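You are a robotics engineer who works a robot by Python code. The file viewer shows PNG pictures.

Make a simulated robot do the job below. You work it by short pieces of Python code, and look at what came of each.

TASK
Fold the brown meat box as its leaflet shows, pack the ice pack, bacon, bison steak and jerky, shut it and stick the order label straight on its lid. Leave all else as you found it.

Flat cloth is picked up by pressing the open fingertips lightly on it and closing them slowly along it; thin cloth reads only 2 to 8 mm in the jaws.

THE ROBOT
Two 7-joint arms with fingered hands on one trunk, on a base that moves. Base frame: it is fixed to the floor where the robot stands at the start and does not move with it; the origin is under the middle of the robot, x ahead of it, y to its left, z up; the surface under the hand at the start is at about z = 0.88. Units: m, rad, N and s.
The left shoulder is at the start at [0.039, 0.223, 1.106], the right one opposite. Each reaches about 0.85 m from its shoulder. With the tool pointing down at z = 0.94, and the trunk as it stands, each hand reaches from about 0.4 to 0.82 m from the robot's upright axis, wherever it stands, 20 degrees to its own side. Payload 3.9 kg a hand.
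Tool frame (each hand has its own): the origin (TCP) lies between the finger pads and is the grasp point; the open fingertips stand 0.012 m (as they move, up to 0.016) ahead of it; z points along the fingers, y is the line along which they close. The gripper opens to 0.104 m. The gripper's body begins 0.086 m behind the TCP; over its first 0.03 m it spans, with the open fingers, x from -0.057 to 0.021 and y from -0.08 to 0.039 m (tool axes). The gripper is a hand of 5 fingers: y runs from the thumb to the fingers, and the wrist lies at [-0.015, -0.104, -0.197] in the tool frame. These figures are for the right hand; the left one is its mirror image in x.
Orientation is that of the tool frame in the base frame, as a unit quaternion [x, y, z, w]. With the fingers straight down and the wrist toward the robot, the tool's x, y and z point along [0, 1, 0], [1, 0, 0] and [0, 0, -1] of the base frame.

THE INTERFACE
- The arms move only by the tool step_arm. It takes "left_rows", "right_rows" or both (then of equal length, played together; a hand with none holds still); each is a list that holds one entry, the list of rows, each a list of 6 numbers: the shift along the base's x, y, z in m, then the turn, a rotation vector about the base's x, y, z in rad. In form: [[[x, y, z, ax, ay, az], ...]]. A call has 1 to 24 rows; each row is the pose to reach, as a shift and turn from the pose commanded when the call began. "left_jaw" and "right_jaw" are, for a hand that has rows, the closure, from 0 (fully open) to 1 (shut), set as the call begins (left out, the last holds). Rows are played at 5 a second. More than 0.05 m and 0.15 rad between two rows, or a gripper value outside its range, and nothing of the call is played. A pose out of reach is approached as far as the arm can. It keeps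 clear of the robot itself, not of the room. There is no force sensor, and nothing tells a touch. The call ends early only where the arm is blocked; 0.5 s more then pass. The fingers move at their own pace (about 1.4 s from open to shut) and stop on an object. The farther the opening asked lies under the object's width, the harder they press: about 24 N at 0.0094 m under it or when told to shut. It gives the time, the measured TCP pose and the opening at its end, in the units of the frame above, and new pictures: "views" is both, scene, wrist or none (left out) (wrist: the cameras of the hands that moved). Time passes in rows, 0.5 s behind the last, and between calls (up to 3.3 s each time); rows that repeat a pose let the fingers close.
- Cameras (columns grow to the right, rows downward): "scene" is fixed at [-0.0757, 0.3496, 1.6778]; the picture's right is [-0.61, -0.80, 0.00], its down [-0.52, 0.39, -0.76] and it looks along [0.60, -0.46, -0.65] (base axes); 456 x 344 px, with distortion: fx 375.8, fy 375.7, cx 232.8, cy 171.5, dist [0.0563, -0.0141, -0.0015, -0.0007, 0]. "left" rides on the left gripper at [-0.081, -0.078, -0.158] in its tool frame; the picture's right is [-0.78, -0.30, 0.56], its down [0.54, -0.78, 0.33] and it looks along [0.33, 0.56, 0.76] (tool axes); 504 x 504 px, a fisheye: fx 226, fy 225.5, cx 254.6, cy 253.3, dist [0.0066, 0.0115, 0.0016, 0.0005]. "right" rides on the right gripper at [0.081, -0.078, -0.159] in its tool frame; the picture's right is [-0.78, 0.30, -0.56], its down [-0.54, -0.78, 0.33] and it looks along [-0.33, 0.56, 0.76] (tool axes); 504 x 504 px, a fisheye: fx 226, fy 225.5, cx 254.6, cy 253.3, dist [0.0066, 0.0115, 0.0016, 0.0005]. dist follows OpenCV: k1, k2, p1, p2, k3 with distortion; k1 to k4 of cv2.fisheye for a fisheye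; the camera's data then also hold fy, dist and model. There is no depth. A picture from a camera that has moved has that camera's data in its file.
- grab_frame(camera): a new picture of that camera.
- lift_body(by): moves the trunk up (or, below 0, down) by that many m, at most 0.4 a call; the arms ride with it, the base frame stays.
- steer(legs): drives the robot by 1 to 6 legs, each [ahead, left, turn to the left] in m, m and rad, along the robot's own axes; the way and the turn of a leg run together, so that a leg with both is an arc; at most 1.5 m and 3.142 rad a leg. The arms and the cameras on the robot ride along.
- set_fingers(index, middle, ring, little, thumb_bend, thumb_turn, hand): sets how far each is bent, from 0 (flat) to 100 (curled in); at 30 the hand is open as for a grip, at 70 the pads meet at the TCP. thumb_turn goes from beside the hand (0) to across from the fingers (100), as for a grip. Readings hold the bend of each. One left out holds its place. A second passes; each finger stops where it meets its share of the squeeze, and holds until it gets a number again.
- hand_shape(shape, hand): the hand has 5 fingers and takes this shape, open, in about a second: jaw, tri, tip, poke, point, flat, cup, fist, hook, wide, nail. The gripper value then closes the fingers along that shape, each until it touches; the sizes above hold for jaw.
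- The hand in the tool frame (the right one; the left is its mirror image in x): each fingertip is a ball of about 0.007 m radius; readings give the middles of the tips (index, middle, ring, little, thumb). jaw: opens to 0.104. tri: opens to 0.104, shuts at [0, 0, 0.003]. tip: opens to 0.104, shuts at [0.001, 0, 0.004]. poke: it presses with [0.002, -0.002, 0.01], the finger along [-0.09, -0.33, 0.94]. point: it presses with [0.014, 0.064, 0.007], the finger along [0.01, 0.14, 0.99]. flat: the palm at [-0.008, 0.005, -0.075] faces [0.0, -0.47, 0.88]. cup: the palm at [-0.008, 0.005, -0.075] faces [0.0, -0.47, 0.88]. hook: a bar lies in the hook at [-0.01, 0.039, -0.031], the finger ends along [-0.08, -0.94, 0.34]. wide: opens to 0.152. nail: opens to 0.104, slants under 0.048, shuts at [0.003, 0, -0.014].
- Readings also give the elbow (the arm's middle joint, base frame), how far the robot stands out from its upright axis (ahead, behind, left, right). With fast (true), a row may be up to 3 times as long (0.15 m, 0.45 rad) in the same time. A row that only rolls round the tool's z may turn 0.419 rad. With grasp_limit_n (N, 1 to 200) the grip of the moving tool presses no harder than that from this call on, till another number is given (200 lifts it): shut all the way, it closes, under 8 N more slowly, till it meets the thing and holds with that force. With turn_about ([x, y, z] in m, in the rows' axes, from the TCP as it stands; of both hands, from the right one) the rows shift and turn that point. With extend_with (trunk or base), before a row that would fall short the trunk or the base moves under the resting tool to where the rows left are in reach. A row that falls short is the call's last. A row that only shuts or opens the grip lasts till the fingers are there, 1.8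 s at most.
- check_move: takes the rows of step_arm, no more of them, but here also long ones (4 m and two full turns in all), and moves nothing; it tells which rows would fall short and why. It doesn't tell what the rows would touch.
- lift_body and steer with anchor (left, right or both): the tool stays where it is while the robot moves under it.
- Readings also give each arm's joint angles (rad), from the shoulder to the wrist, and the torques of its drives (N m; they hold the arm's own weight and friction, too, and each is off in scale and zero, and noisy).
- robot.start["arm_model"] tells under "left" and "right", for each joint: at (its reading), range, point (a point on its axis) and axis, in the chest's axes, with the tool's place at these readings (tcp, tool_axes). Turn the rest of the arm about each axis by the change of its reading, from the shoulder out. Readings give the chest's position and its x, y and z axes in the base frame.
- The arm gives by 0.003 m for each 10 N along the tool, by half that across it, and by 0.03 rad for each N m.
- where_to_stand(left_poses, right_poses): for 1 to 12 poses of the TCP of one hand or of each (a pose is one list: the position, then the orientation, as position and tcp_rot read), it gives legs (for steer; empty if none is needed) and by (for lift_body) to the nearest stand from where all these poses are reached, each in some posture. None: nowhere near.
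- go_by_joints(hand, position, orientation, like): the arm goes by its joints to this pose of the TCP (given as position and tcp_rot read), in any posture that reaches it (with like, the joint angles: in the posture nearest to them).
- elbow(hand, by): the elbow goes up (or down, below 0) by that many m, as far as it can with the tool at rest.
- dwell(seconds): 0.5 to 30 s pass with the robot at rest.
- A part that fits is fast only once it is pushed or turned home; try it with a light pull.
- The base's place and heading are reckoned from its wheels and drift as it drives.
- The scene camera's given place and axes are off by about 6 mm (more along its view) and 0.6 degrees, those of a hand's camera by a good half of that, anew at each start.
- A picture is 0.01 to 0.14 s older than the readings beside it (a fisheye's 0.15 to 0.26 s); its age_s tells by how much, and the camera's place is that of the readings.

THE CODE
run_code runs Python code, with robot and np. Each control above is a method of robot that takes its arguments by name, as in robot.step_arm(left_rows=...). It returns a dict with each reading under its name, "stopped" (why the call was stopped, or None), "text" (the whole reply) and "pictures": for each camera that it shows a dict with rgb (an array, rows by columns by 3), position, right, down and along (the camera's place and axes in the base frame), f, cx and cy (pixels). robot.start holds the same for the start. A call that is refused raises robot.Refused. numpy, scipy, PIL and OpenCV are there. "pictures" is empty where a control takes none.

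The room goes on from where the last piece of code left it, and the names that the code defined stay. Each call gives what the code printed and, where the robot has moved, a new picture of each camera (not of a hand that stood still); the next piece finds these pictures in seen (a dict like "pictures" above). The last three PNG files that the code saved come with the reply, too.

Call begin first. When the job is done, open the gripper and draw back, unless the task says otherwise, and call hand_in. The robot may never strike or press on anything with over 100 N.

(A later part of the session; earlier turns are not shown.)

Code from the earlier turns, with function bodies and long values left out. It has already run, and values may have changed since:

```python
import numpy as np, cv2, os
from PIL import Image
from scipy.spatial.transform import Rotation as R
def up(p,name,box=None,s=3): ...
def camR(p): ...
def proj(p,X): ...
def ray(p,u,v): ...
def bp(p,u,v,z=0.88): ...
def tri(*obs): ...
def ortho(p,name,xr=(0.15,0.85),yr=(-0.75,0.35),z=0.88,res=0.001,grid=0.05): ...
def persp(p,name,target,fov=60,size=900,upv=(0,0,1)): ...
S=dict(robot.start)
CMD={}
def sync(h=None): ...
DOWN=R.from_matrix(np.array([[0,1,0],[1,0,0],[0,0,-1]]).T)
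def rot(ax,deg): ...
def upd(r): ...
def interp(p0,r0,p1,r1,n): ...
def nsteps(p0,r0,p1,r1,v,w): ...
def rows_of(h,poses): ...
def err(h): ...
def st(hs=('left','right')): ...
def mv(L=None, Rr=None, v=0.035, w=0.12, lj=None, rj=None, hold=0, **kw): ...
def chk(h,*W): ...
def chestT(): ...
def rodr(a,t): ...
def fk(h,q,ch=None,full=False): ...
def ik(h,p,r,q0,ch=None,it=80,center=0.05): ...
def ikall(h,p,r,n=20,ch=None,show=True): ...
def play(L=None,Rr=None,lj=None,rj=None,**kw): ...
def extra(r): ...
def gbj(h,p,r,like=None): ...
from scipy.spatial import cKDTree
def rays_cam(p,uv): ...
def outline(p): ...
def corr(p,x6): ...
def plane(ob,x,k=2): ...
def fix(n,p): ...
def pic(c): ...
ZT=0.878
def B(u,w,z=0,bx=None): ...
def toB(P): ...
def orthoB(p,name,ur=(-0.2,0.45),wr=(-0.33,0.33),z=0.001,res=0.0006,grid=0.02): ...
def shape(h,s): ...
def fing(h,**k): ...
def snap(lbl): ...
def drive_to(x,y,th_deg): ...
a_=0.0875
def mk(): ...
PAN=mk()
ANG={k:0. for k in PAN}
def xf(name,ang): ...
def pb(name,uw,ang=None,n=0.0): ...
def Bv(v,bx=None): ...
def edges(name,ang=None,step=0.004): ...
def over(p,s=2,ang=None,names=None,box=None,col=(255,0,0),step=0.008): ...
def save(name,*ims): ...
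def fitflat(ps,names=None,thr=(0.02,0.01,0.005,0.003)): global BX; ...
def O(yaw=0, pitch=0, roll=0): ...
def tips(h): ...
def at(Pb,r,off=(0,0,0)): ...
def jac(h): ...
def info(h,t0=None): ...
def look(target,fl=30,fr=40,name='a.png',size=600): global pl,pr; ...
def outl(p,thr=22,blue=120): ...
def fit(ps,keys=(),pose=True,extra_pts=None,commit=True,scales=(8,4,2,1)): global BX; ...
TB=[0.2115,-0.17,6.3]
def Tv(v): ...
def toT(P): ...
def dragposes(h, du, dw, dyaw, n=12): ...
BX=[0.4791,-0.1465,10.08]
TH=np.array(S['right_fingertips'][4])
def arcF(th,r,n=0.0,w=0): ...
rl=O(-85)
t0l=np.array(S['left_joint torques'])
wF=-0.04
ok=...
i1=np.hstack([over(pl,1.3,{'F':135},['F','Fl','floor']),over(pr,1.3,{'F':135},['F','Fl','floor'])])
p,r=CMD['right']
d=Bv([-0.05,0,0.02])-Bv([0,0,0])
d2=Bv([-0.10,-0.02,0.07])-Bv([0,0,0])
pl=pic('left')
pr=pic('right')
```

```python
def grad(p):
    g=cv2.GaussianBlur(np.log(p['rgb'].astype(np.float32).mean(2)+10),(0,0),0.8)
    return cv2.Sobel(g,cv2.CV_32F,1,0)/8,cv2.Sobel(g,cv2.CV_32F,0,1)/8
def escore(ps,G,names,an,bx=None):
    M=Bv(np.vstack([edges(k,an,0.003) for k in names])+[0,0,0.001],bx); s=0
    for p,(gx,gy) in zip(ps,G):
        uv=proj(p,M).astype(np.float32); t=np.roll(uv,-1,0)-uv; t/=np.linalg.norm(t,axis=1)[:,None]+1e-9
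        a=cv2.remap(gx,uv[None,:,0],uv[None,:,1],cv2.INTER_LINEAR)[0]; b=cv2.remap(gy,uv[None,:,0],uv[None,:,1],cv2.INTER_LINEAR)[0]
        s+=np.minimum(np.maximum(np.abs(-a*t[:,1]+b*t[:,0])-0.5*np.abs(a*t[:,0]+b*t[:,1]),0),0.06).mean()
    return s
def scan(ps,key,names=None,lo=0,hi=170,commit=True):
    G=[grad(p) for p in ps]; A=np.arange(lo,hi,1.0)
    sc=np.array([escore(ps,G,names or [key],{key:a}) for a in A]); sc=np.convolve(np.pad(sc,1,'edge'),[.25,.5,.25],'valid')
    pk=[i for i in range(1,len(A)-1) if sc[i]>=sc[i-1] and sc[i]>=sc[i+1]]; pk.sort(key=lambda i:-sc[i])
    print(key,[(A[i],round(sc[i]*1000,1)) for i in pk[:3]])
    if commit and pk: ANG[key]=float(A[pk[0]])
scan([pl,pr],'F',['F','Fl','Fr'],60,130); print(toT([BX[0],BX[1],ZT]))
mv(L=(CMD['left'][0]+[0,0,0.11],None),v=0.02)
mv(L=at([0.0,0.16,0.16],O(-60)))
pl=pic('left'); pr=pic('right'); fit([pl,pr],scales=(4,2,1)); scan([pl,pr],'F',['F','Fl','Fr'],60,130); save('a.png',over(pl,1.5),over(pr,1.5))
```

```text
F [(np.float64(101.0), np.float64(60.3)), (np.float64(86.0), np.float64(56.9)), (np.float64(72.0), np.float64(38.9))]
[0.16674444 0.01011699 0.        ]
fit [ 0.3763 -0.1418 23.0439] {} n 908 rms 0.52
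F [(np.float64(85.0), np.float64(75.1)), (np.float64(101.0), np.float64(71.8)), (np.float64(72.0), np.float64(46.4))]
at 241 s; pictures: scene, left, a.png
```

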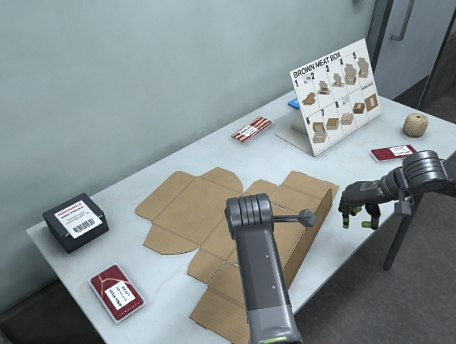

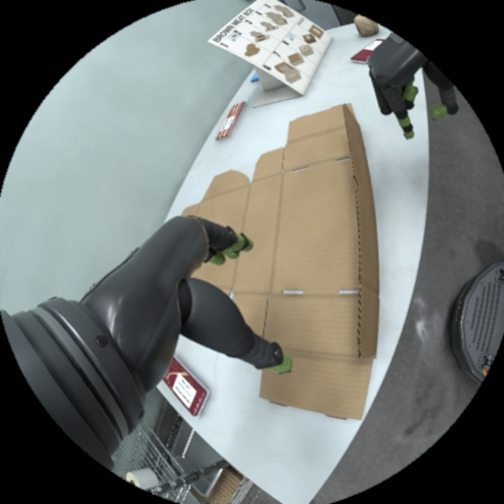

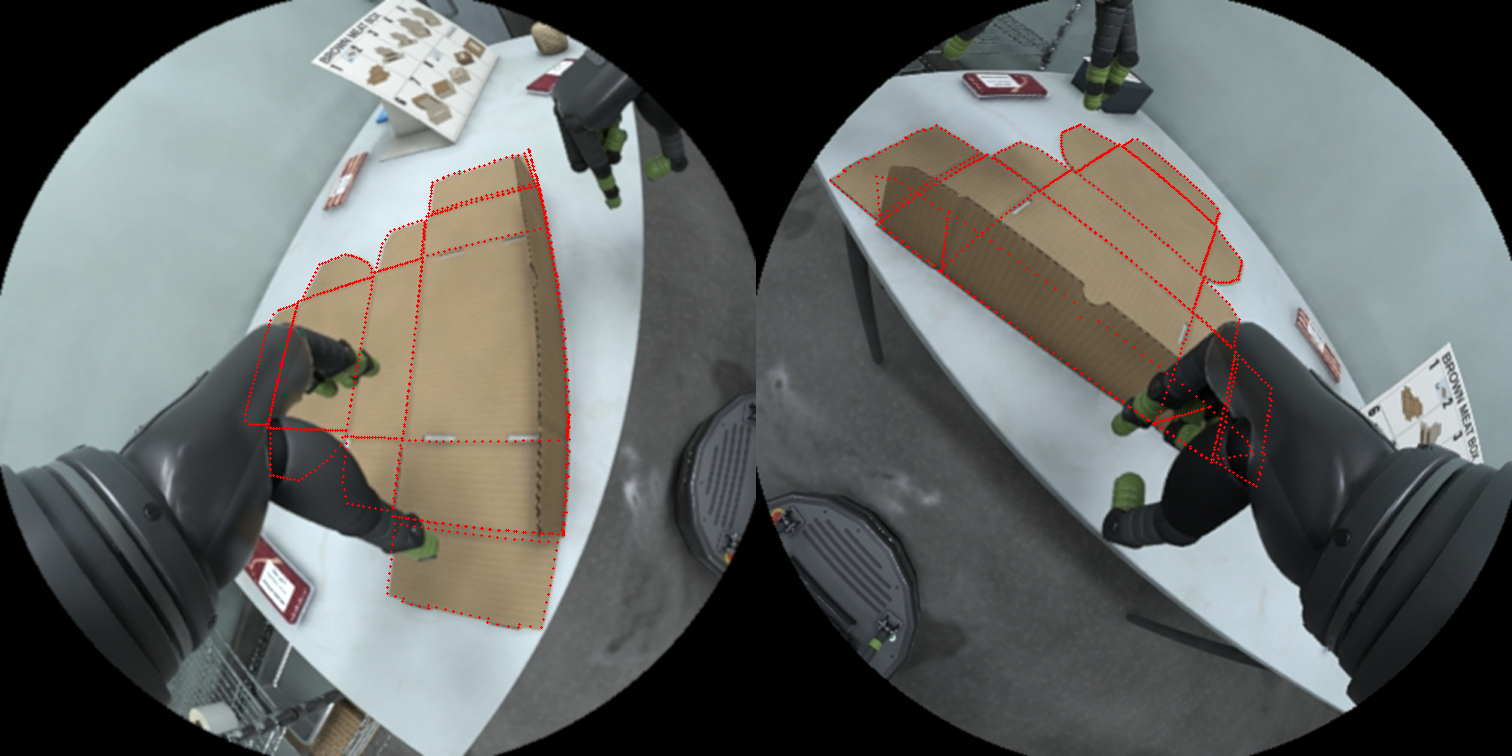

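```python
ANG['F']=101.
def rect(c,L,Wd,yaw):
    g=np.array([(a,b) for a in np.linspace(-L/2,L/2,15) for b in np.linspace(-Wd/2,Wd/2,9)])
    return np.array(c)+R.from_euler('z',yaw,degrees=True).apply(np.c_[g,np.zeros(len(g))])[:,:2]
OBJ={'steak':rect((0.487,0.268),0.155,0.085,3),'leaflet':rect((0.672,-0.70),0.2,0.43,4),'bacon':rect((0.82,-0.435),0.08,0.2,12),'printer':rect((0.745,0.265),0.14,0.13,5),'jerky':rect((0.41,-0.73),0.08,0.16,-25)}
def clear(bx):
    M=Bv(np.vstack([edges(k,None,0.01) for k in PAN]),bx)[:,:2]; T=cKDTree(M)
    return {k:round(float(T.query(v)[0].min()),3) for k,v in OBJ.items()}
def boxpath(u,w,yaw,n,ft=1.0):
    c=Tv([u,w,0]); out=[]
    for t in np.arange(1,n+1)/n:
        s=min(1,t/ft); out.append([BX[0]+(c[0]-BX[0])*s,BX[1]+(c[1]-BX[1])*s,BX[2]+(TB[2]+yaw-BX[2])*t])
    return out
PATH=boxpath(0.088,-0.07,90,24,0.6)
for b in PATH[::4]+PATH[-1:]: print(np.round(b,3),clear(b))
shape('right','jaw'); shape('left','poke')
gr=O(0,-5); gp=[-0.083,-0.075,0.055]
ok=mv(Rr=at([-0.12,-0.085,0.13],gr),rj=0.5) and mv(Rr=[at([-0.078,-0.075,0.115],gr),at([-0.081,-0.075,0.055],gr)],v=0.02)
if ok: mv(Rr=(None,None),rj=1,hold=4)
print(S['right_opening'],S['left_fingertips']); st()
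pl=pic('left'); pr=pic('right'); save('a.png',over(pl,1.5),over(pr,1.5))
```

```text
[ 0.371 -0.148 26.096] {'steak': 0.071, 'leaflet': 0.09, 'bacon': 0.158, 'printer': 0.066, 'jerky': 0.19}
[ 0.352 -0.172 38.306] {'steak': 0.057, 'leaflet': 0.076, 'bacon': 0.159, 'printer': 0.069, 'jerky': 0.195}
[ 0.333 -0.197 50.515] {'steak': 0.039, 'leaflet': 0.062, 'bacon': 0.147, 'printer': 0.107, 'jerky': 0.217}
[ 0.313 -0.221 62.724] {'steak': 0.029, 'leaflet': 0.064, 'bacon': 0.155, 'printer': 0.129, 'jerky': 0.247}
[ 0.307 -0.23  74.934] {'steak': 0.048, 'leaflet': 0.105, 'bacon': 0.167, 'printer': 0.174, 'jerky': 0.283}
[ 0.307 -0.23  87.143] {'steak': 0.04, 'leaflet': 0.163, 'bacon': 0.159, 'printer': 0.21, 'jerky': 0.318}
[ 0.307 -0.23  96.3  ] {'steak': 0.055, 'leaflet': 0.201, 'bacon': 0.162, 'printer': 0.239, 'jerky': 0.332}
0.0 [[-0.0022, 0.001, 0.0023], [0.0091, -0.0038, -0.047], [0.025, -0.0075, -0.0559], [0.037, -0.0072, -0.0619], [-0.0062, -0.0031, -0.0412]]
left [0.3148, 0.0036, 1.0412] err [ 1.  -2.1  3.2] [-0.1 -0.2  0. ] open 0.0 q [1.58, 0.67, -1.38, 1.32, 1.59, -1.09, -0.14] el [-0.0343, 0.2052, 1.1893]
right [0.3321, -0.242, 0.9331] err [1.  0.5 0.1] [-0.  -0.1 -0. ] open 0.0 q [1.12, 0.35, -0.95, 1.4, 0.74, -1.39, 0.52] el [0.0685, -0.5129, 1.0579]
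at 250 s; pictures: scene, right, left, a.png
```

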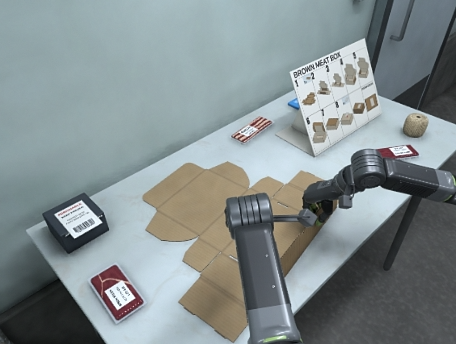

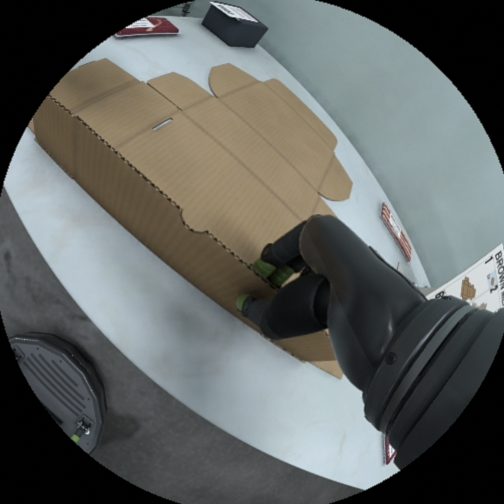

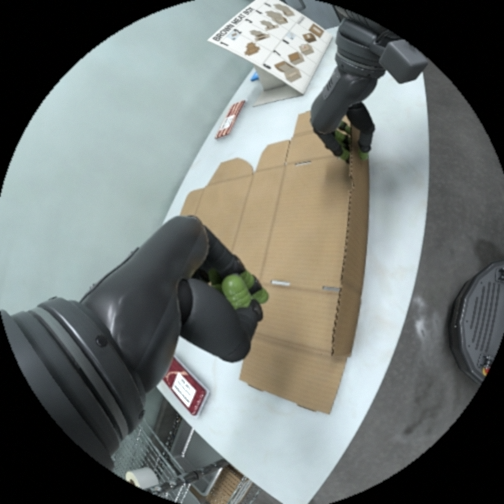

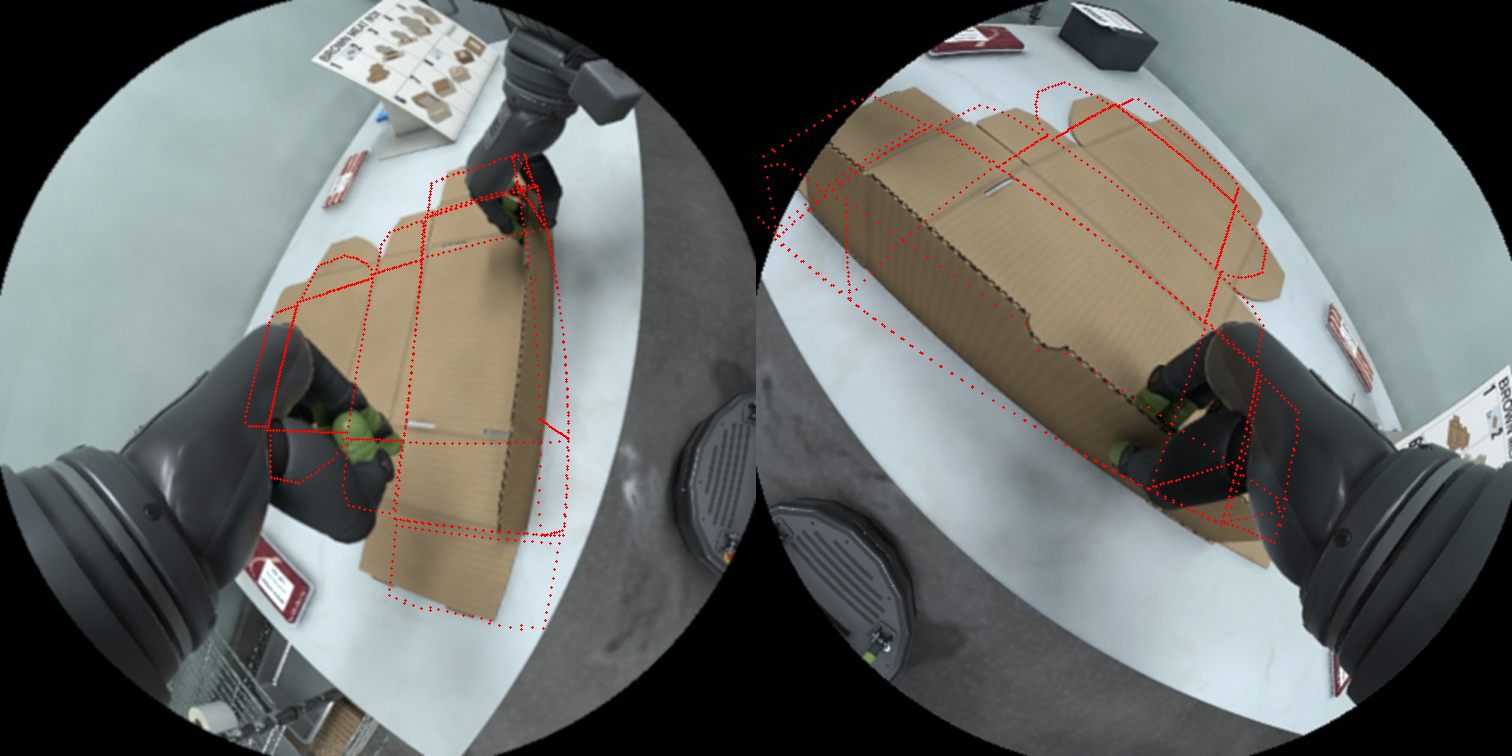

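```python
def pivot(uw,da):
    global BX
    P=B(*uw); BX=[BX[0],BX[1],BX[2]+da]; Q=B(*uw); BX=[BX[0]+P[0]-Q[0],BX[1]+P[1]-Q[1],BX[2]]
pivot((-0.0875,-0.08),-7); fit([pl,pr],scales=(8,4,2,1)); scan([pl,pr],'F',['F','Fl','Fr'],90,130)
def carry(h,path):
    p,r=CMD[h]; c0=np.array([BX[0],BX[1],0]); out=[]
    for b in path:
        q=rot('z',b[2]-BX[2]); out.append((np.array([b[0],b[1],0])+q.apply(p-c0),q*r))
    return out
PATH=boxpath(0.088,-0.085,90,30,0.55)
for b in PATH[::5]+PATH[-1:]: print(np.round(b,3),clear(b))
W=carry('right',PATH); print(robot.check_move(right_rows=rows_of('right',W[1::2]))['text'])
play(Rr=W[:9]); BX=PATH[8]
pl=pic('left'); pr=pic('right'); print(BX); fit([pl,pr],scales=(8,4,2,1)); save('a.png',over(pl,1.5),over(pr,1.5))
```

```text
fit [ 0.3879 -0.1467 15.9016] {} n 846 rms 0.47
F [(np.float64(98.0), np.float64(60.8)), (np.float64(104.0), np.float64(45.3)), (np.float64(118.0), np.float64(41.4))]
[ 0.383 -0.153 18.582] {'steak': 0.08, 'leaflet': 0.075, 'bacon': 0.113, 'printer': 0.095, 'jerky': 0.179}
[ 0.359 -0.182 31.981] {'steak': 0.085, 'leaflet': 0.069, 'bacon': 0.161, 'printer': 0.075, 'jerky': 0.167}
[ 0.335 -0.212 45.381] {'steak': 0.074, 'leaflet': 0.053, 'bacon': 0.157, 'printer': 0.116, 'jerky': 0.181}
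[ 0.311 -0.242 58.781] {'steak': 0.058, 'leaflet': 0.042, 'bacon': 0.153, 'printer': 0.149, 'jerky': 0.208}
[ 0.308 -0.245 72.18 ] {'steak': 0.06, 'leaflet': 0.078, 'bacon': 0.158, 'printer': 0.166, 'jerky': 0.259}
[ 0.308 -0.245 85.58 ] {'steak': 0.057, 'leaflet': 0.141, 'bacon': 0.156, 'printer': 0.216, 'jerky': 0.299}
[ 0.308 -0.245 96.3  ] {'steak': 0.063, 'leaflet': 0.186, 'bacon': 0.155, 'printer': 0.244, 'jerky': 0.317}
right hand would fall short: row 14, 15 (row 14: the arm is stretched; short by 0.006 m and 0.035 rad; the last pose is in reach with the trunk moved by -0.1 m; with extend_with the robot looks for a place from which the rows are in reach)
right fingertips at the last pose, as now bent (base frame): [[0.382, -0.314, 0.93], [0.403, -0.311, 0.931], [0.419, -0.309, 0.934], [0.433, -0.304, 0.947], [0.392, -0.325, 0.932]]
[np.float64(0.3444716905541752), np.float64(-0.2002101845223262), np.float64(40.021120138529994)]
fit [ 0.3647 -0.2024 35.9867] {} n 519 rms 0.75
at 252 s; pictures: scene, right, a.png
```

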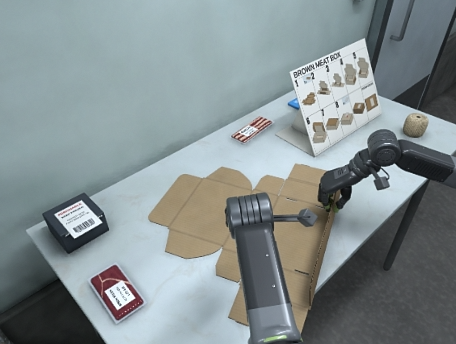

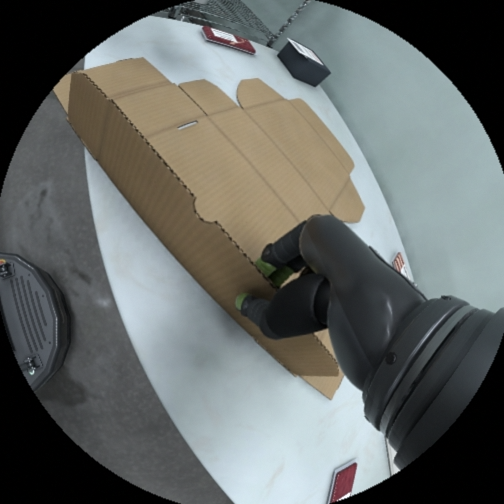

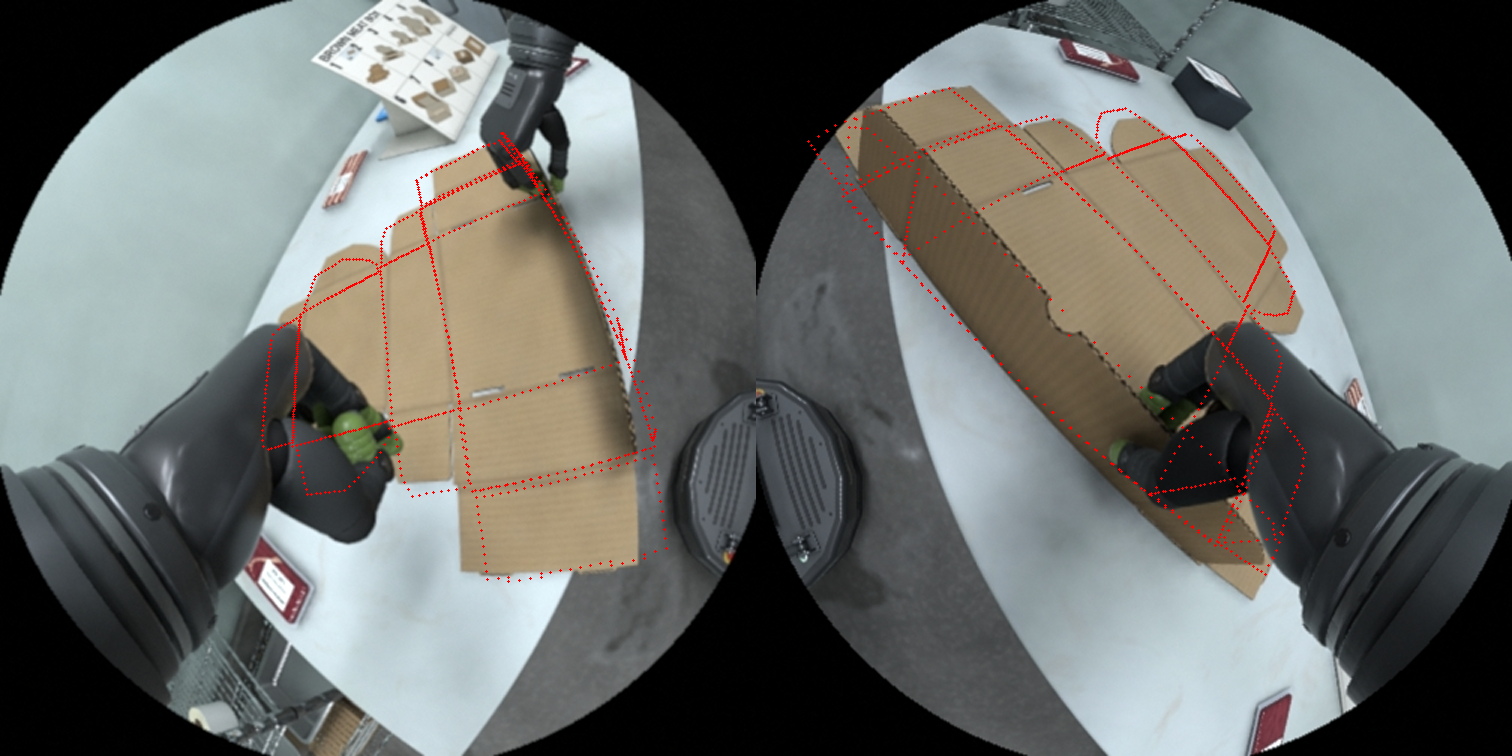

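```python
def gfit(ps,dxy=0.03,dyaw=15,center=None,names=None):
    global BX
    obs=[outl(p) for p in ps]; DT=[]
    E=np.vstack([edges(k,None,0.003) for k in (names or PAN)])+[0,0,0.001]
    trees=[]
    for p,o in zip(ps,obs): trees.append(o[::3])
    best=None; rg=np.random.default_rng(1); b0=np.array(BX)
    def cost(b):
        M=Bv(E,list(b)); return sum(np.minimum(cKDTree(proj(p,M)).query(o)[0],10).sum() for p,o in zip(ps,trees))
    cur=b0.copy(); cb=cost(cur); sc=np.array([dxy,dxy,dyaw])
    for it in range(6):
        C=cur+rg.uniform(-1,1,(150 if it==0 else 50,3))*sc; cs=[cost(c) for c in C]; i=int(np.argmin(cs))
        if cs[i]<cb: cur,cb=C[i],cs[i]
        sc=sc*0.55
    BX=list(map(float,cur)); fit(ps,scales=(3,2,1))
gfit([pl,pr]); print(toT([BX[0],BX[1],ZT]))
mv(L=(CMD['left'][0]+[0,0.03,0.10],None))
r=upd(robot.lift_body(by=-0.10,anchor='right')); print(r['stopped'],extra(r)); sync('left'); st()
PATH=boxpath(0.088,-0.085,90,24,0.4)
for b in PATH[::4]+PATH[-1:]: print(np.round(b,3),clear(b))
W=carry('right',PATH); print(robot.check_move(right_rows=rows_of('right',W))['text'])
play(Rr=W[:12]); BX=PATH[11]
pl=pic('left'); pr=pic('right'); print(BX); gfit([pl,pr]); save('a.png',over(pl,1.5),over(pr,1.5))
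```

```text
fit [ 0.3638 -0.2037 30.707 ] {} n 792 rms 0.49
[ 0.14766972 -0.05024224  0.        ]
None []
left [0.312, 0.0335, 1.0424] err [0. 0. 0.] [0. 0. 0.] open 0.0 q [1.54, 0.58, -0.74, 1.33, 1.32, -1.61, -0.17] el [0.0073, 0.1889, 1.0552]
right [0.3329, -0.3109, 0.9337] err [ 1.1 -0.   0.7] [-0.1 -0.2 -0. ] open 0.0 q [1.33, 0.55, -0.8, 1.52, 1.15, -1.53, 0.04] el [0.0928, -0.5725, 0.9947]
[ 0.358 -0.208 33.44 ] {'steak': 0.106, 'leaflet': 0.048, 'bacon': 0.146, 'printer': 0.095, 'jerky': 0.146}
[ 0.335 -0.225 44.372] {'steak': 0.091, 'leaflet': 0.044, 'bacon': 0.162, 'printer': 0.125, 'jerky': 0.165}
[ 0.312 -0.242 55.304] {'steak': 0.068, 'leaflet': 0.042, 'bacon': 0.156, 'printer': 0.153, 'jerky': 0.19}
[ 0.308 -0.245 66.237] {'steak': 0.053, 'leaflet': 0.054, 'bacon': 0.154, 'printer': 0.152, 'jerky': 0.238}
[ 0.308 -0.245 77.169] {'steak': 0.062, 'leaflet': 0.1, 'bacon': 0.163, 'printer': 0.188, 'jerky': 0.276}
[ 0.308 -0.245 88.101] {'steak': 0.054, 'leaflet': 0.153, 'bacon': 0.154, 'printer': 0.22, 'jerky': 0.305}
[ 0.308 -0.245 96.3  ] {'steak': 0.063, 'leaflet': 0.186, 'bacon': 0.155, 'printer': 0.244, 'jerky': 0.317}
right hand would fall short: row 24 (row 24: joint 4 at its end (1 is at the shoulder); short by 0.007 m and 0.052 rad; the last pose is in reach with the trunk moved by -0.05 m; with extend_with the robot looks for a place from which the rows are in reach)
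right fingertips at the last pose, as now bent (base frame): [[0.386, -0.315, 0.929], [0.402, -0.311, 0.93], [0.419, -0.308, 0.935], [0.431, -0.298, 0.946], [0.395, -0.324, 0.932]]
[np.float64(0.3082959805227946), np.float64(-0.2448300618376783), np.float64(63.50349997514328)]
fit [ 0.3178 -0.2436 58.78  ] {} n 662 rms 0.5
at 259 s; pictures: scene, right, left, a.png
```

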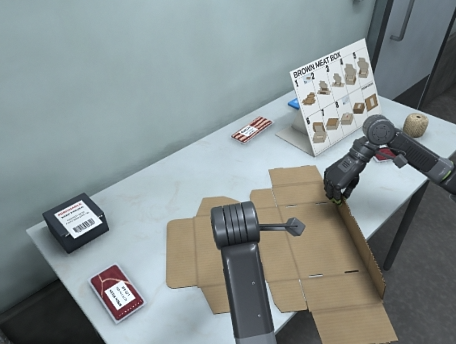

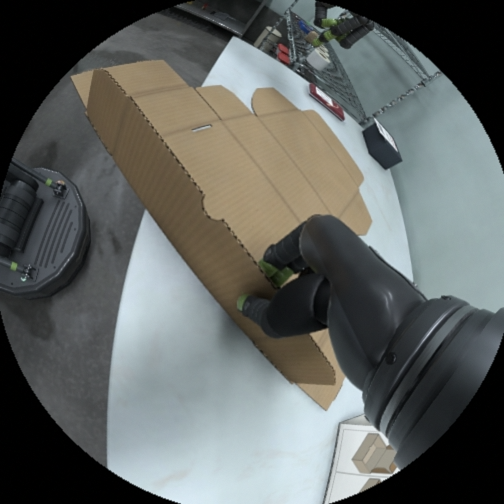

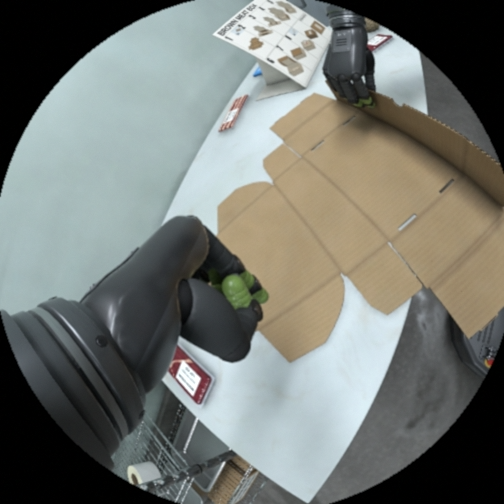

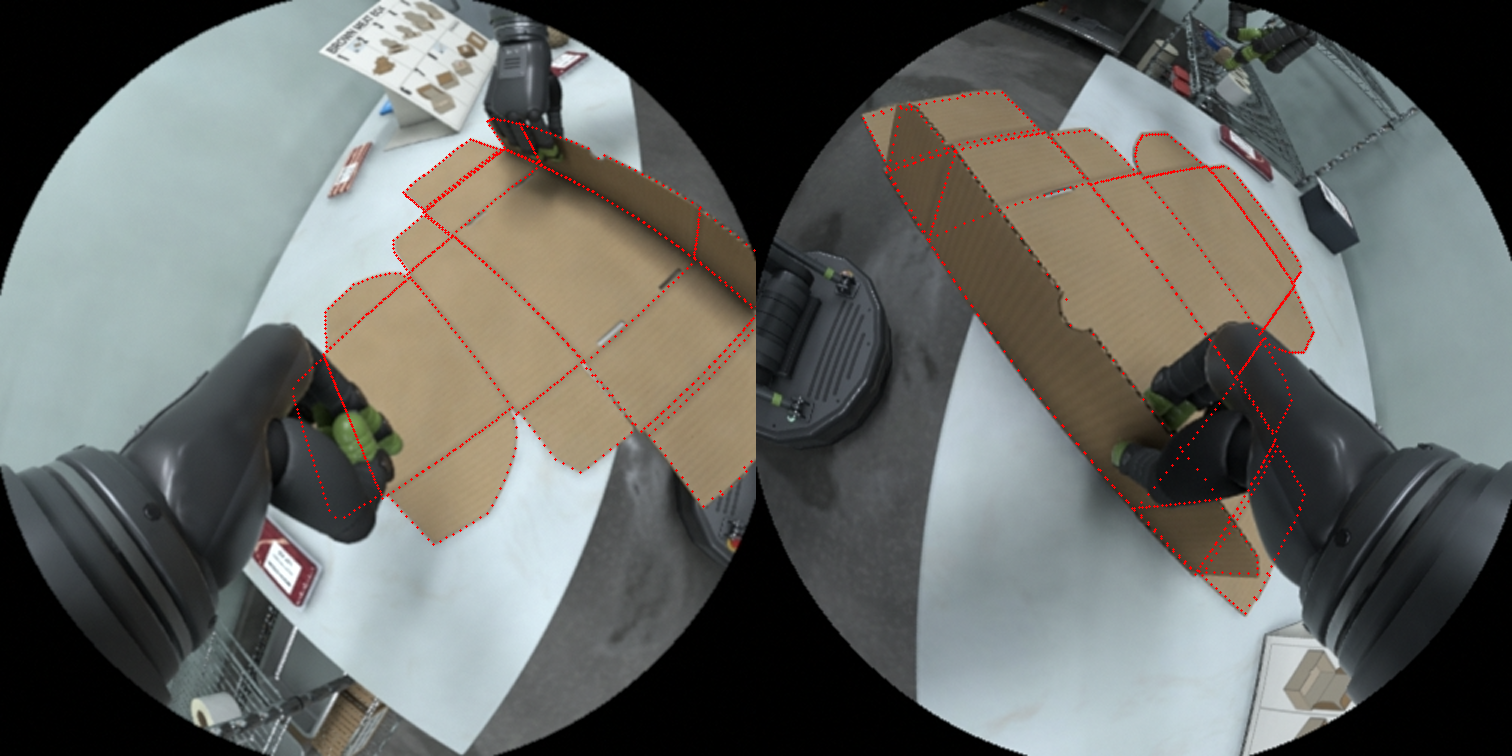

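```python
mv(L=(CMD['left'][0]+[0,0.02,0.05],None))
r=upd(robot.lift_body(by=-0.05,anchor='right')); print(r['stopped'],extra(r)); sync('left')
PATH=boxpath(0.072,-0.06,88,16,0.9)
for b in PATH[::4]+PATH[-1:]: print(np.round(b,3),clear(b))
W=carry('right',PATH); print(robot.check_move(right_rows=rows_of('right',W))['text'])
play(Rr=W); BX=PATH[-1]; st()
pl=pic('left'); pr=pic('right'); print(BX); gfit([pl,pr]); print(toT([BX[0],BX[1],ZT])); save('a.png',over(pl,1.5),over(pr,1.5))
```

```text
None []
[ 0.316 -0.242 61.   ] {'steak': 0.053, 'leaflet': 0.04, 'bacon': 0.146, 'printer': 0.143, 'jerky': 0.221}
[ 0.308 -0.236 69.88 ] {'steak': 0.049, 'leaflet': 0.077, 'bacon': 0.16, 'printer': 0.155, 'jerky': 0.259}
[ 0.3  -0.23 78.76] {'steak': 0.049, 'leaflet': 0.123, 'bacon': 0.171, 'printer': 0.201, 'jerky': 0.294}
[ 0.292 -0.224 87.64 ] {'steak': 0.035, 'leaflet': 0.173, 'bacon': 0.175, 'printer': 0.22, 'jerky': 0.324}
[ 0.29  -0.222 94.3  ] {'steak': 0.054, 'leaflet': 0.205, 'bacon': 0.179, 'printer': 0.244, 'jerky': 0.339}
every row is in reach
right fingertips at the last pose, as now bent (base frame): [[0.363, -0.294, 0.929], [0.38, -0.289, 0.931], [0.396, -0.285, 0.935], [0.407, -0.275, 0.947], [0.374, -0.303, 0.932]]
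left [0.3122, 0.0544, 1.0417] err [-0.1  0.4 -0.5] [-0.1  0.1  0. ] open 0.0 q [1.64, 0.49, -0.48, 1.3, 1.18, -1.86, -0.21] el [0.0433, 0.1761, 1.0134]
right [0.3701, -0.2963, 0.9337] err [-0.2  1.3  0.7] [ 0.1  0.1 -0.3] open 0.0 q [1.74, 0.22, -0.82, 0.65, 1.52, -1.93, -1.38] el [0.1495, -0.465, 1.0371]
[np.float64(0.2896492474582356), np.float64(-0.22173678692875554), np.float64(94.3)]
fit [ 0.2825 -0.2329 99.8092] {} n 529 rms 0.56
[ 0.06369929 -0.07027691  0.        ]
at 265 s; pictures: scene, right, left, a.png
```

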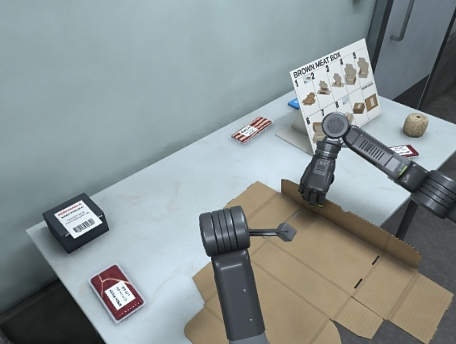

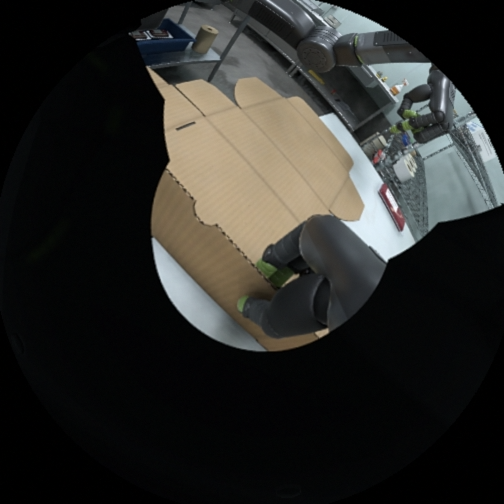

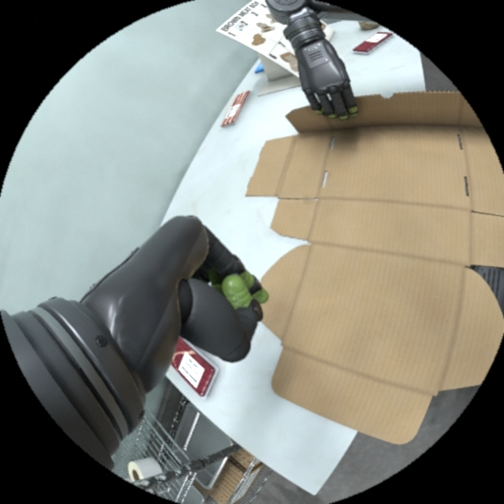

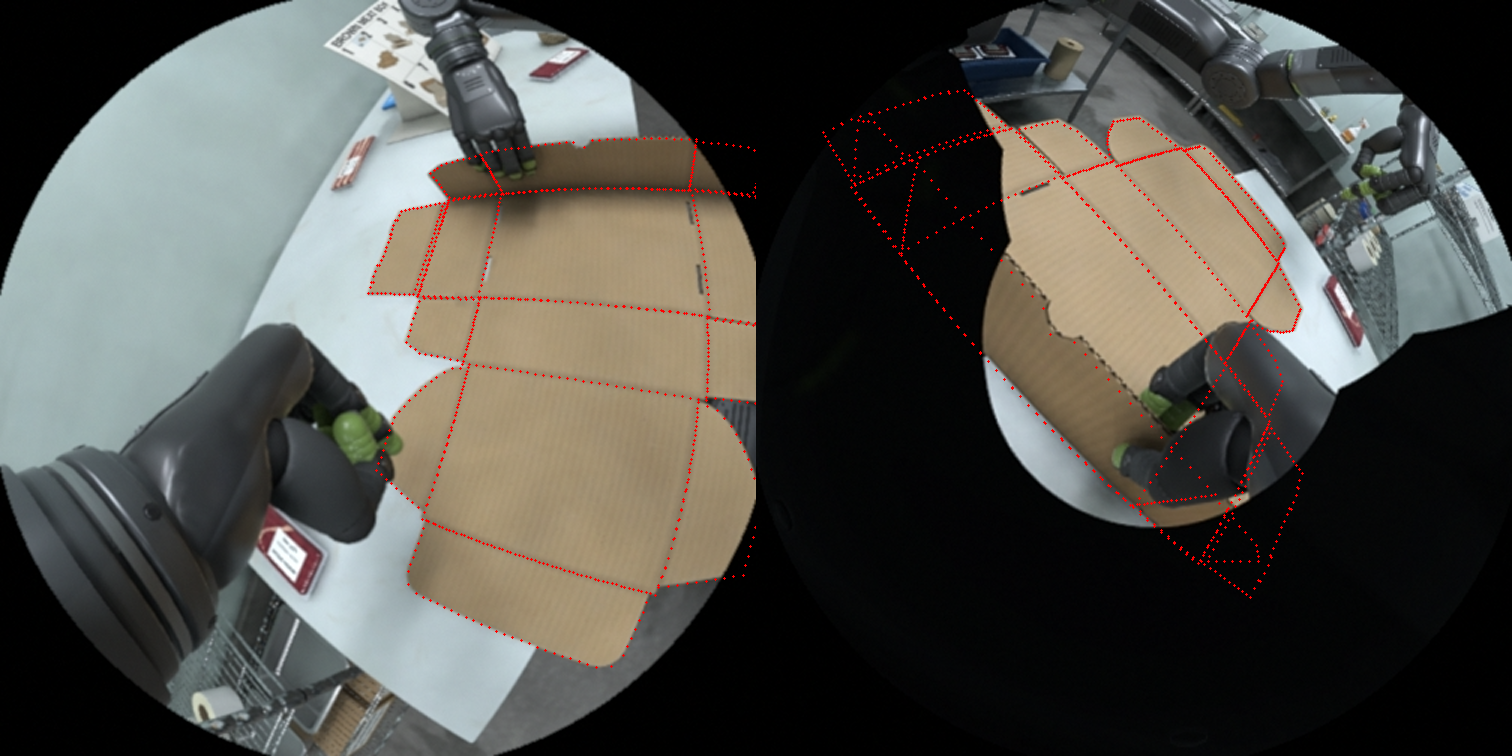

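```python
def OT(yaw=0,pitch=0,roll=0): return rot('z',TB[2]+yaw)*rot('y',-pitch)*rot('x',roll)*DOWN
mv(Rr=(None,None),rj=0.5,hold=4)
mv(Rr=(CMD['right'][0]+[0,0,0.07],None),v=0.02)
mv(Rr=at([-0.02,-0.02,0.14],OT(40)))
r=upd(robot.lift_body(by=0.09)); print(r['stopped'],extra(r)); sync()
r=upd(robot.steer(legs=[[-0.10,0,0]])); sync(); print(r['stopped'],extra(r),S['robot x, y, heading'],S['chest position'])
mv(Rr=at([0.0,-0.02,0.12],OT(40)),rj=0,L=(Tv([0.0,0.16,0.16]),OT(-40))); robot.dwell(seconds=0.5)
pl=pic('left'); pr=pic('right'); gfit([pl,pr],0.015,5); print(toT([BX[0],BX[1],ZT])); scan([pl,pr],'F',['F','Fl','Fr'],90,130); save('a.png',over(pl,1.5),over(pr,1.5)); st()
```

```text
None []
None [] [-0.3629, -0.2501, 0.125] [-0.3706, -0.2488, 1.1305]
fit [  0.2811  -0.2326 100.06  ] {} n 536 rms 0.5
[ 0.06228957 -0.06987874  0.        ]
F [(np.float64(97.0), np.float64(49.4)), (np.float64(110.0), np.float64(37.5)), (np.float64(119.0), np.float64(33.8))]
left [0.1942, -0.0131, 1.0372] err [ 0.3 -2.1 -0.8] [-0. -0.  0.] open 0.0 q [1.24, 0.41, -0.44, 1.48, 0.99, -1.74, -0.11] el [-0.0916, 0.1337, 1.0247]
right [0.301, -0.2296, 0.9979] err [-1.2 -0.1 -0.1] [-0.1  0.   0.2] open 0.1018 q [1.43, 0.22, -0.82, 1.04, 1.04, -1.38, -0.08] el [0.0186, -0.4854, 1.0736]
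at 279 s; pictures: scene, right, left, a.png
```

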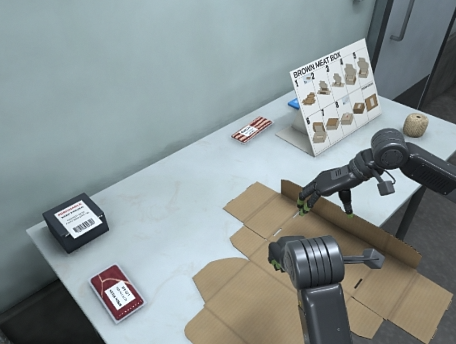

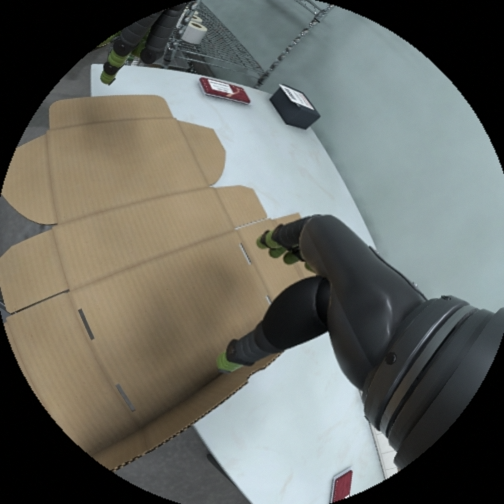

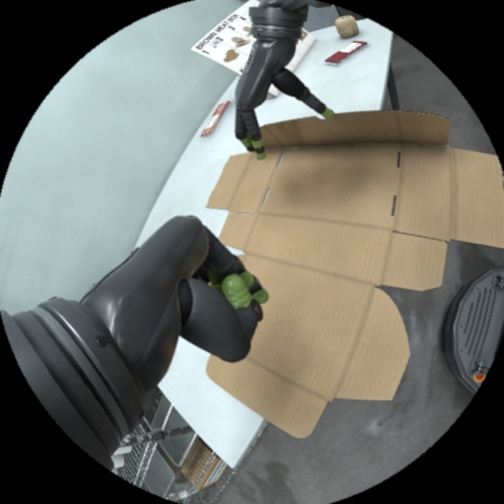

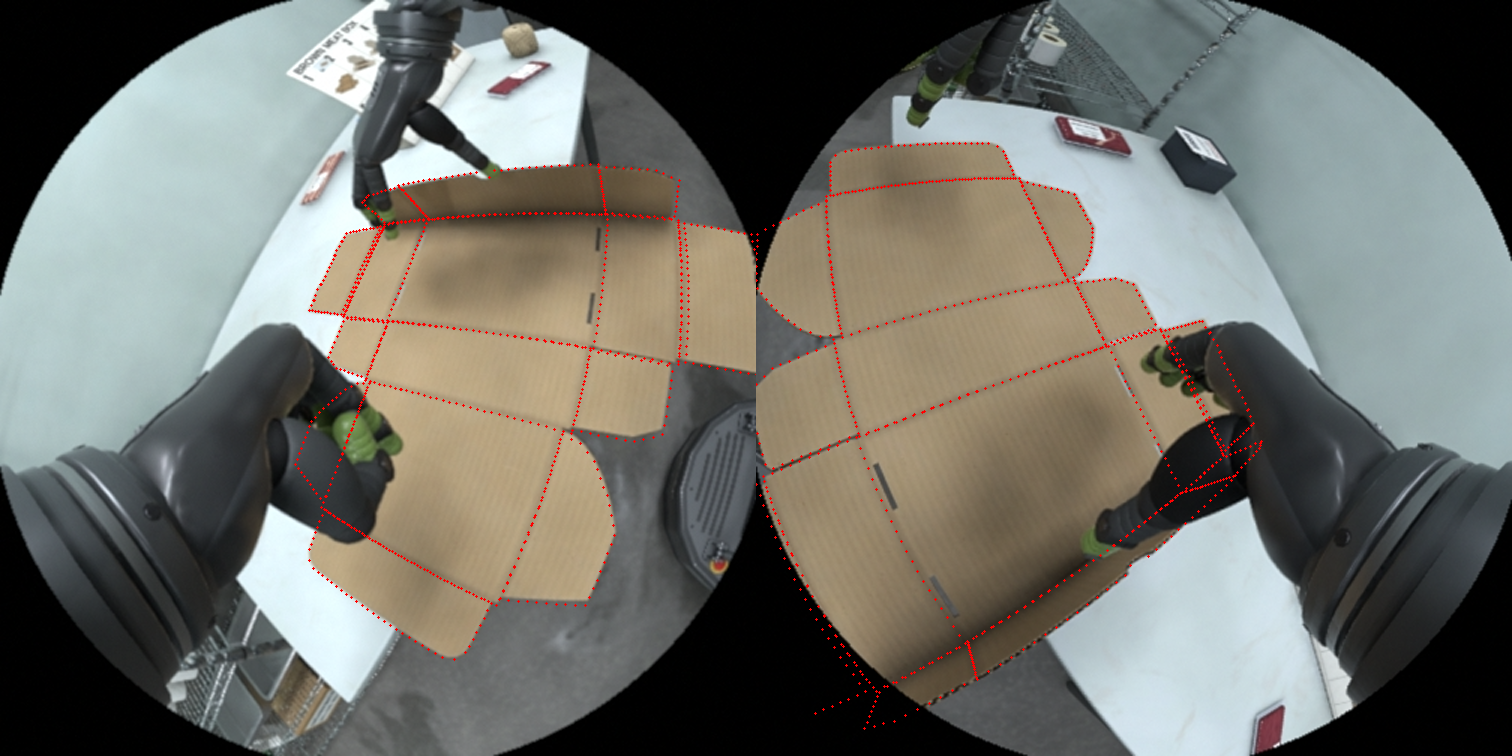

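```python
hr=OT(35)
mv(Rr=at([-0.012,-0.02,0.035],hr),v=0.025); t0r=np.array(S['right_joint torques'])
mv(Rr=at([-0.012,-0.02,0.000],hr),v=0.01); info('right',t0r)
shape('left','point'); fing('left',index=0); robot.dwell(seconds=0.5); upd(robot.dwell(seconds=0.5)); print(S['left_fingertips'],S['left_bend'])
LI=np.array(S['left_fingertips'][0])
def arcK(th,r,n=0.0,w=0):
    t=np.radians(th); return np.array([a_+r*np.cos(t)+n*np.sin(t), w, 0.001+r*np.sin(t)-n*np.cos(t)])
lr=OT(-45,46)
W=[at([0.27,0.25,0.10],OT(-45,25),LI),at([0.27,0.25,-0.025],lr,LI),at([0.15,0.10,-0.025],lr,LI)]
chk('left',*W)
for w in W: print(toT(w[0]).round(3))
ok=mv(L=W[:2]); st()
pl=pic('left'); pr=pic('right')
```

```text
r tcp [-10.5 -19.3  13.3] err [-1.   1.3 13.3] tips [[24.6, -65.8, 12.3], [10.1, -74.2, 12.4], [-41.9, 32.6, 10.3]] dT [-9.7  0.1 -6.3 -4.  -0.  -1.6 -0. ]
[[-0.0109, 0.0961, -0.0249], [0.0096, -0.007, -0.0577], [0.025, -0.0098, -0.062], [0.0366, -0.0097, -0.0647], [-0.018, 0.03, -0.0262]] [0.0, 100.0, 99.0, 98.0, 99.0, 87.0]
every row is in reach
left fingertips at the last pose, as now bent (base frame): [[0.156, -0.104, 0.855], [0.095, -0.028, 0.803], [0.1, -0.013, 0.804], [0.106, -0.002, 0.806], [0.116, -0.08, 0.808]]
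[-0.251  0.245  0.037]
[-0.232  0.225 -0.111]
[-0.074  0.115 -0.111]
left [-0.0431, 0.0252, 0.7662] err [ 0.4 -3.4 -0.4] [-0.1 -0.   0.1] open 0.051 q [-0.31, 0.2, 0.42, 1.93, 1.74, -1.12, -1.43] el [-0.4744, 0.0387, 0.826]
right [0.303, -0.2391, 0.8914] err [ 0.1  1.8 13.4] [ 1.3 -2.2 -0.2] open 0.1016 q [1.23, 0.28, -0.87, 1.13, 0.92, -1.17, 0.0] el [-0.0043, -0.5069, 1.0097]
at 289 s; pictures: scene, right, left
```

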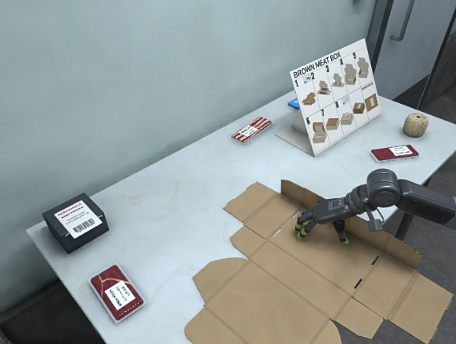

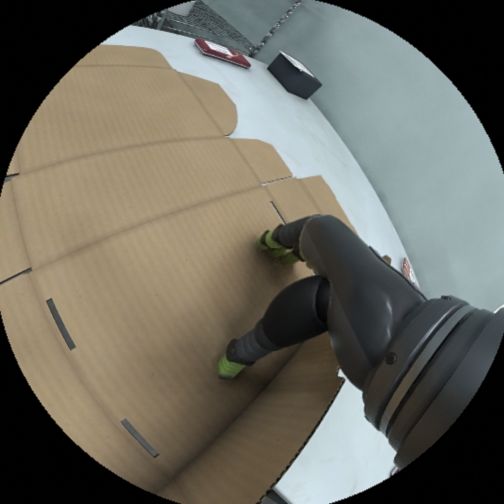

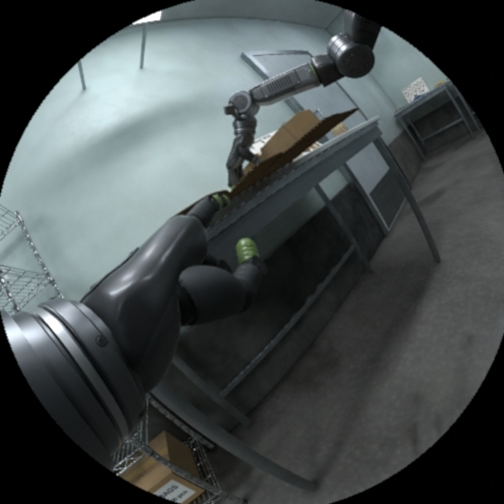

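```python
ok=mv(L=at([0.15,0.10,-0.025],lr,LI),v=0.025)
def kpose(th):
    w=np.interp(th,[0,40,90],[0.10,0.10,0.06]); ph=np.interp(th,[0,45,90,140],[46,38,15,-5])
    return at(arcK(th,0.066,0.010,w),OT(-45,ph),LI)
W=[kpose(t) for t in range(0,96,5)]
print(robot.check_move(left_rows=rows_of('left',W))['text'])
ok=ok and mv(L=W,v=0.012); info('left'); info('right',t0r)
pl=pic('left'); pr=pic('right'); ps=pic('scene'); save('a.png',over(pl,1.5,{'K':95}),over(pr,1.5,{'K':95}))
```

```text
every row is in reach
left fingertips at the last pose, as now bent (base frame): [[0.206, -0.154, 0.947], [0.135, -0.071, 0.956], [0.141, -0.056, 0.959], [0.148, -0.047, 0.962], [0.151, -0.119, 0.933]]
l tcp [165.2 110.3  25.3] err [-0.5  0.1  3.6] tips [[99.7, 53.8, 71.1], [186.8, 116.5, 79.8], [136.1, 108.3, 57.8]]
r tcp [-11.9 -19.1  14.5] err [-0.9 -0.1 14.5] tips [[23.2, -65.7, 14.4], [7.8, -73.7, 13.6], [-44.5, 35.2, 12.5]] dT [-9.9 -0.5 -6.7 -3.8  0.5 -2.   0. ]
at 296 s; pictures: scene, left, a.png
```

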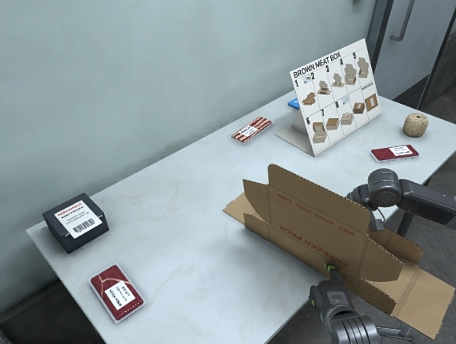

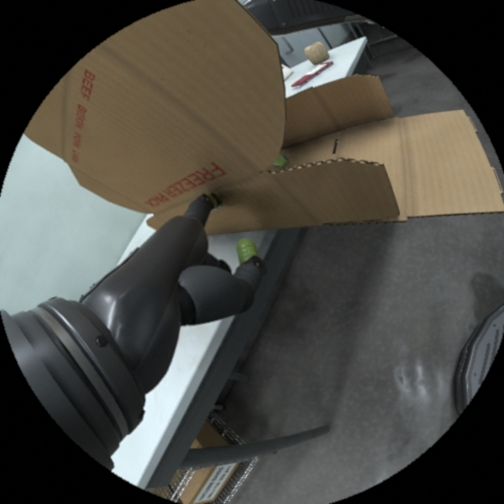

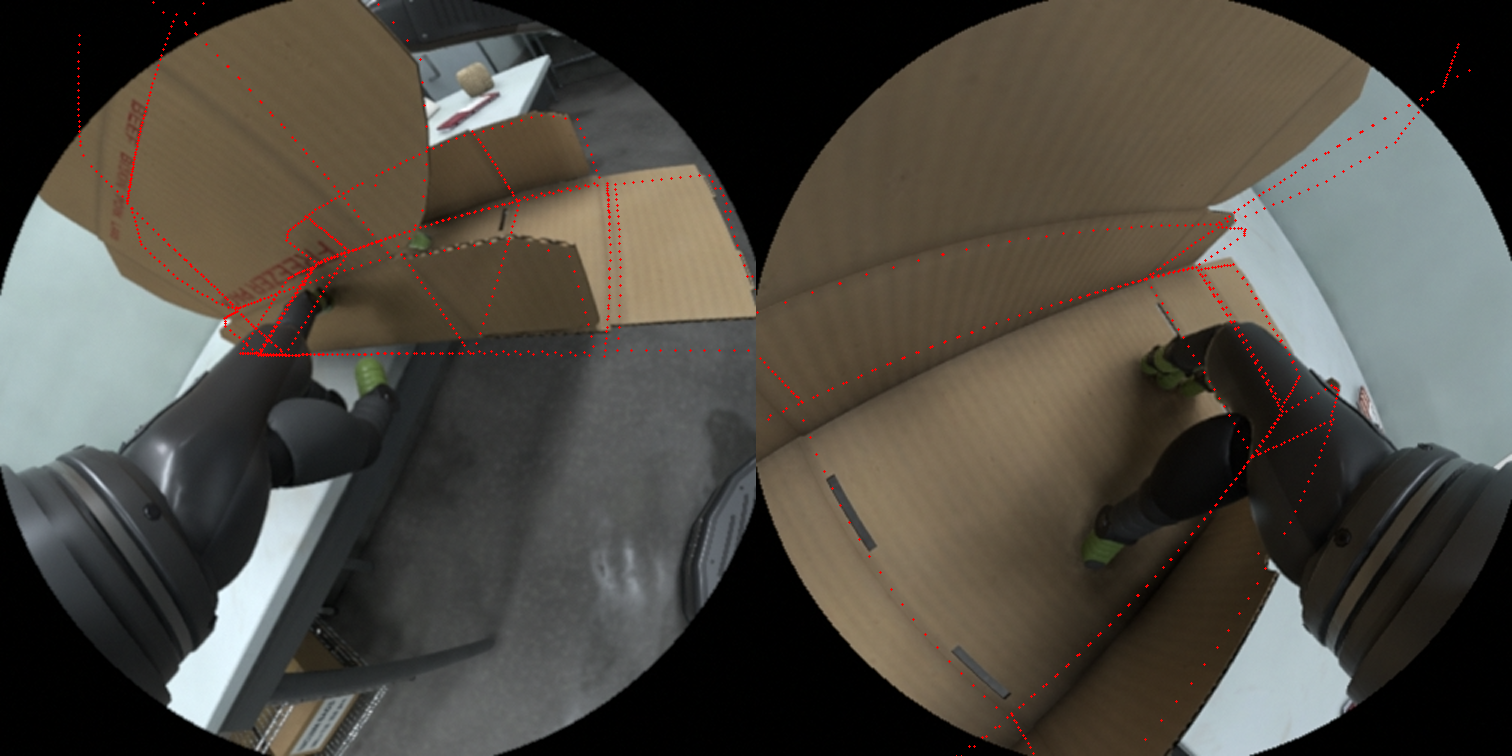

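```python
ANG['K']=87; ANG['D']=-12; pivot((0,-0.03),3.5)
fit([pl,pr,ps],['K','D'],scales=(8,4,2,1)); 
save('a.png',over(pl,1.2),over(pr,1.2),over(ps,3,box=(200,140,456,344)))
upd(robot.dwell(seconds=0.5)); st()
```

```text
fit [  0.2755  -0.2339 101.5042] {'K': 89.3, 'D': -11.0} n 462 rms 0.66
left [0.143, -0.088, 0.9039] err [-1.1  1.3  4.2] [-0.4 -0.1  0.9] open 0.0469 q [0.66, 0.3, -0.29, 1.88, 0.78, -1.47, -0.21] el [-0.1811, 0.0877, 0.876]
right [0.3017, -0.2413, 0.8926] err [-1.2 -0.4 14.6] [ 1.3 -2.2 -0.3] open 0.1016 q [1.22, 0.29, -0.87, 1.14, 0.92, -1.17, 0.01] el [-0.0035, -0.5073, 1.01]
at 297 s; pictures: scene, left, a.png
```

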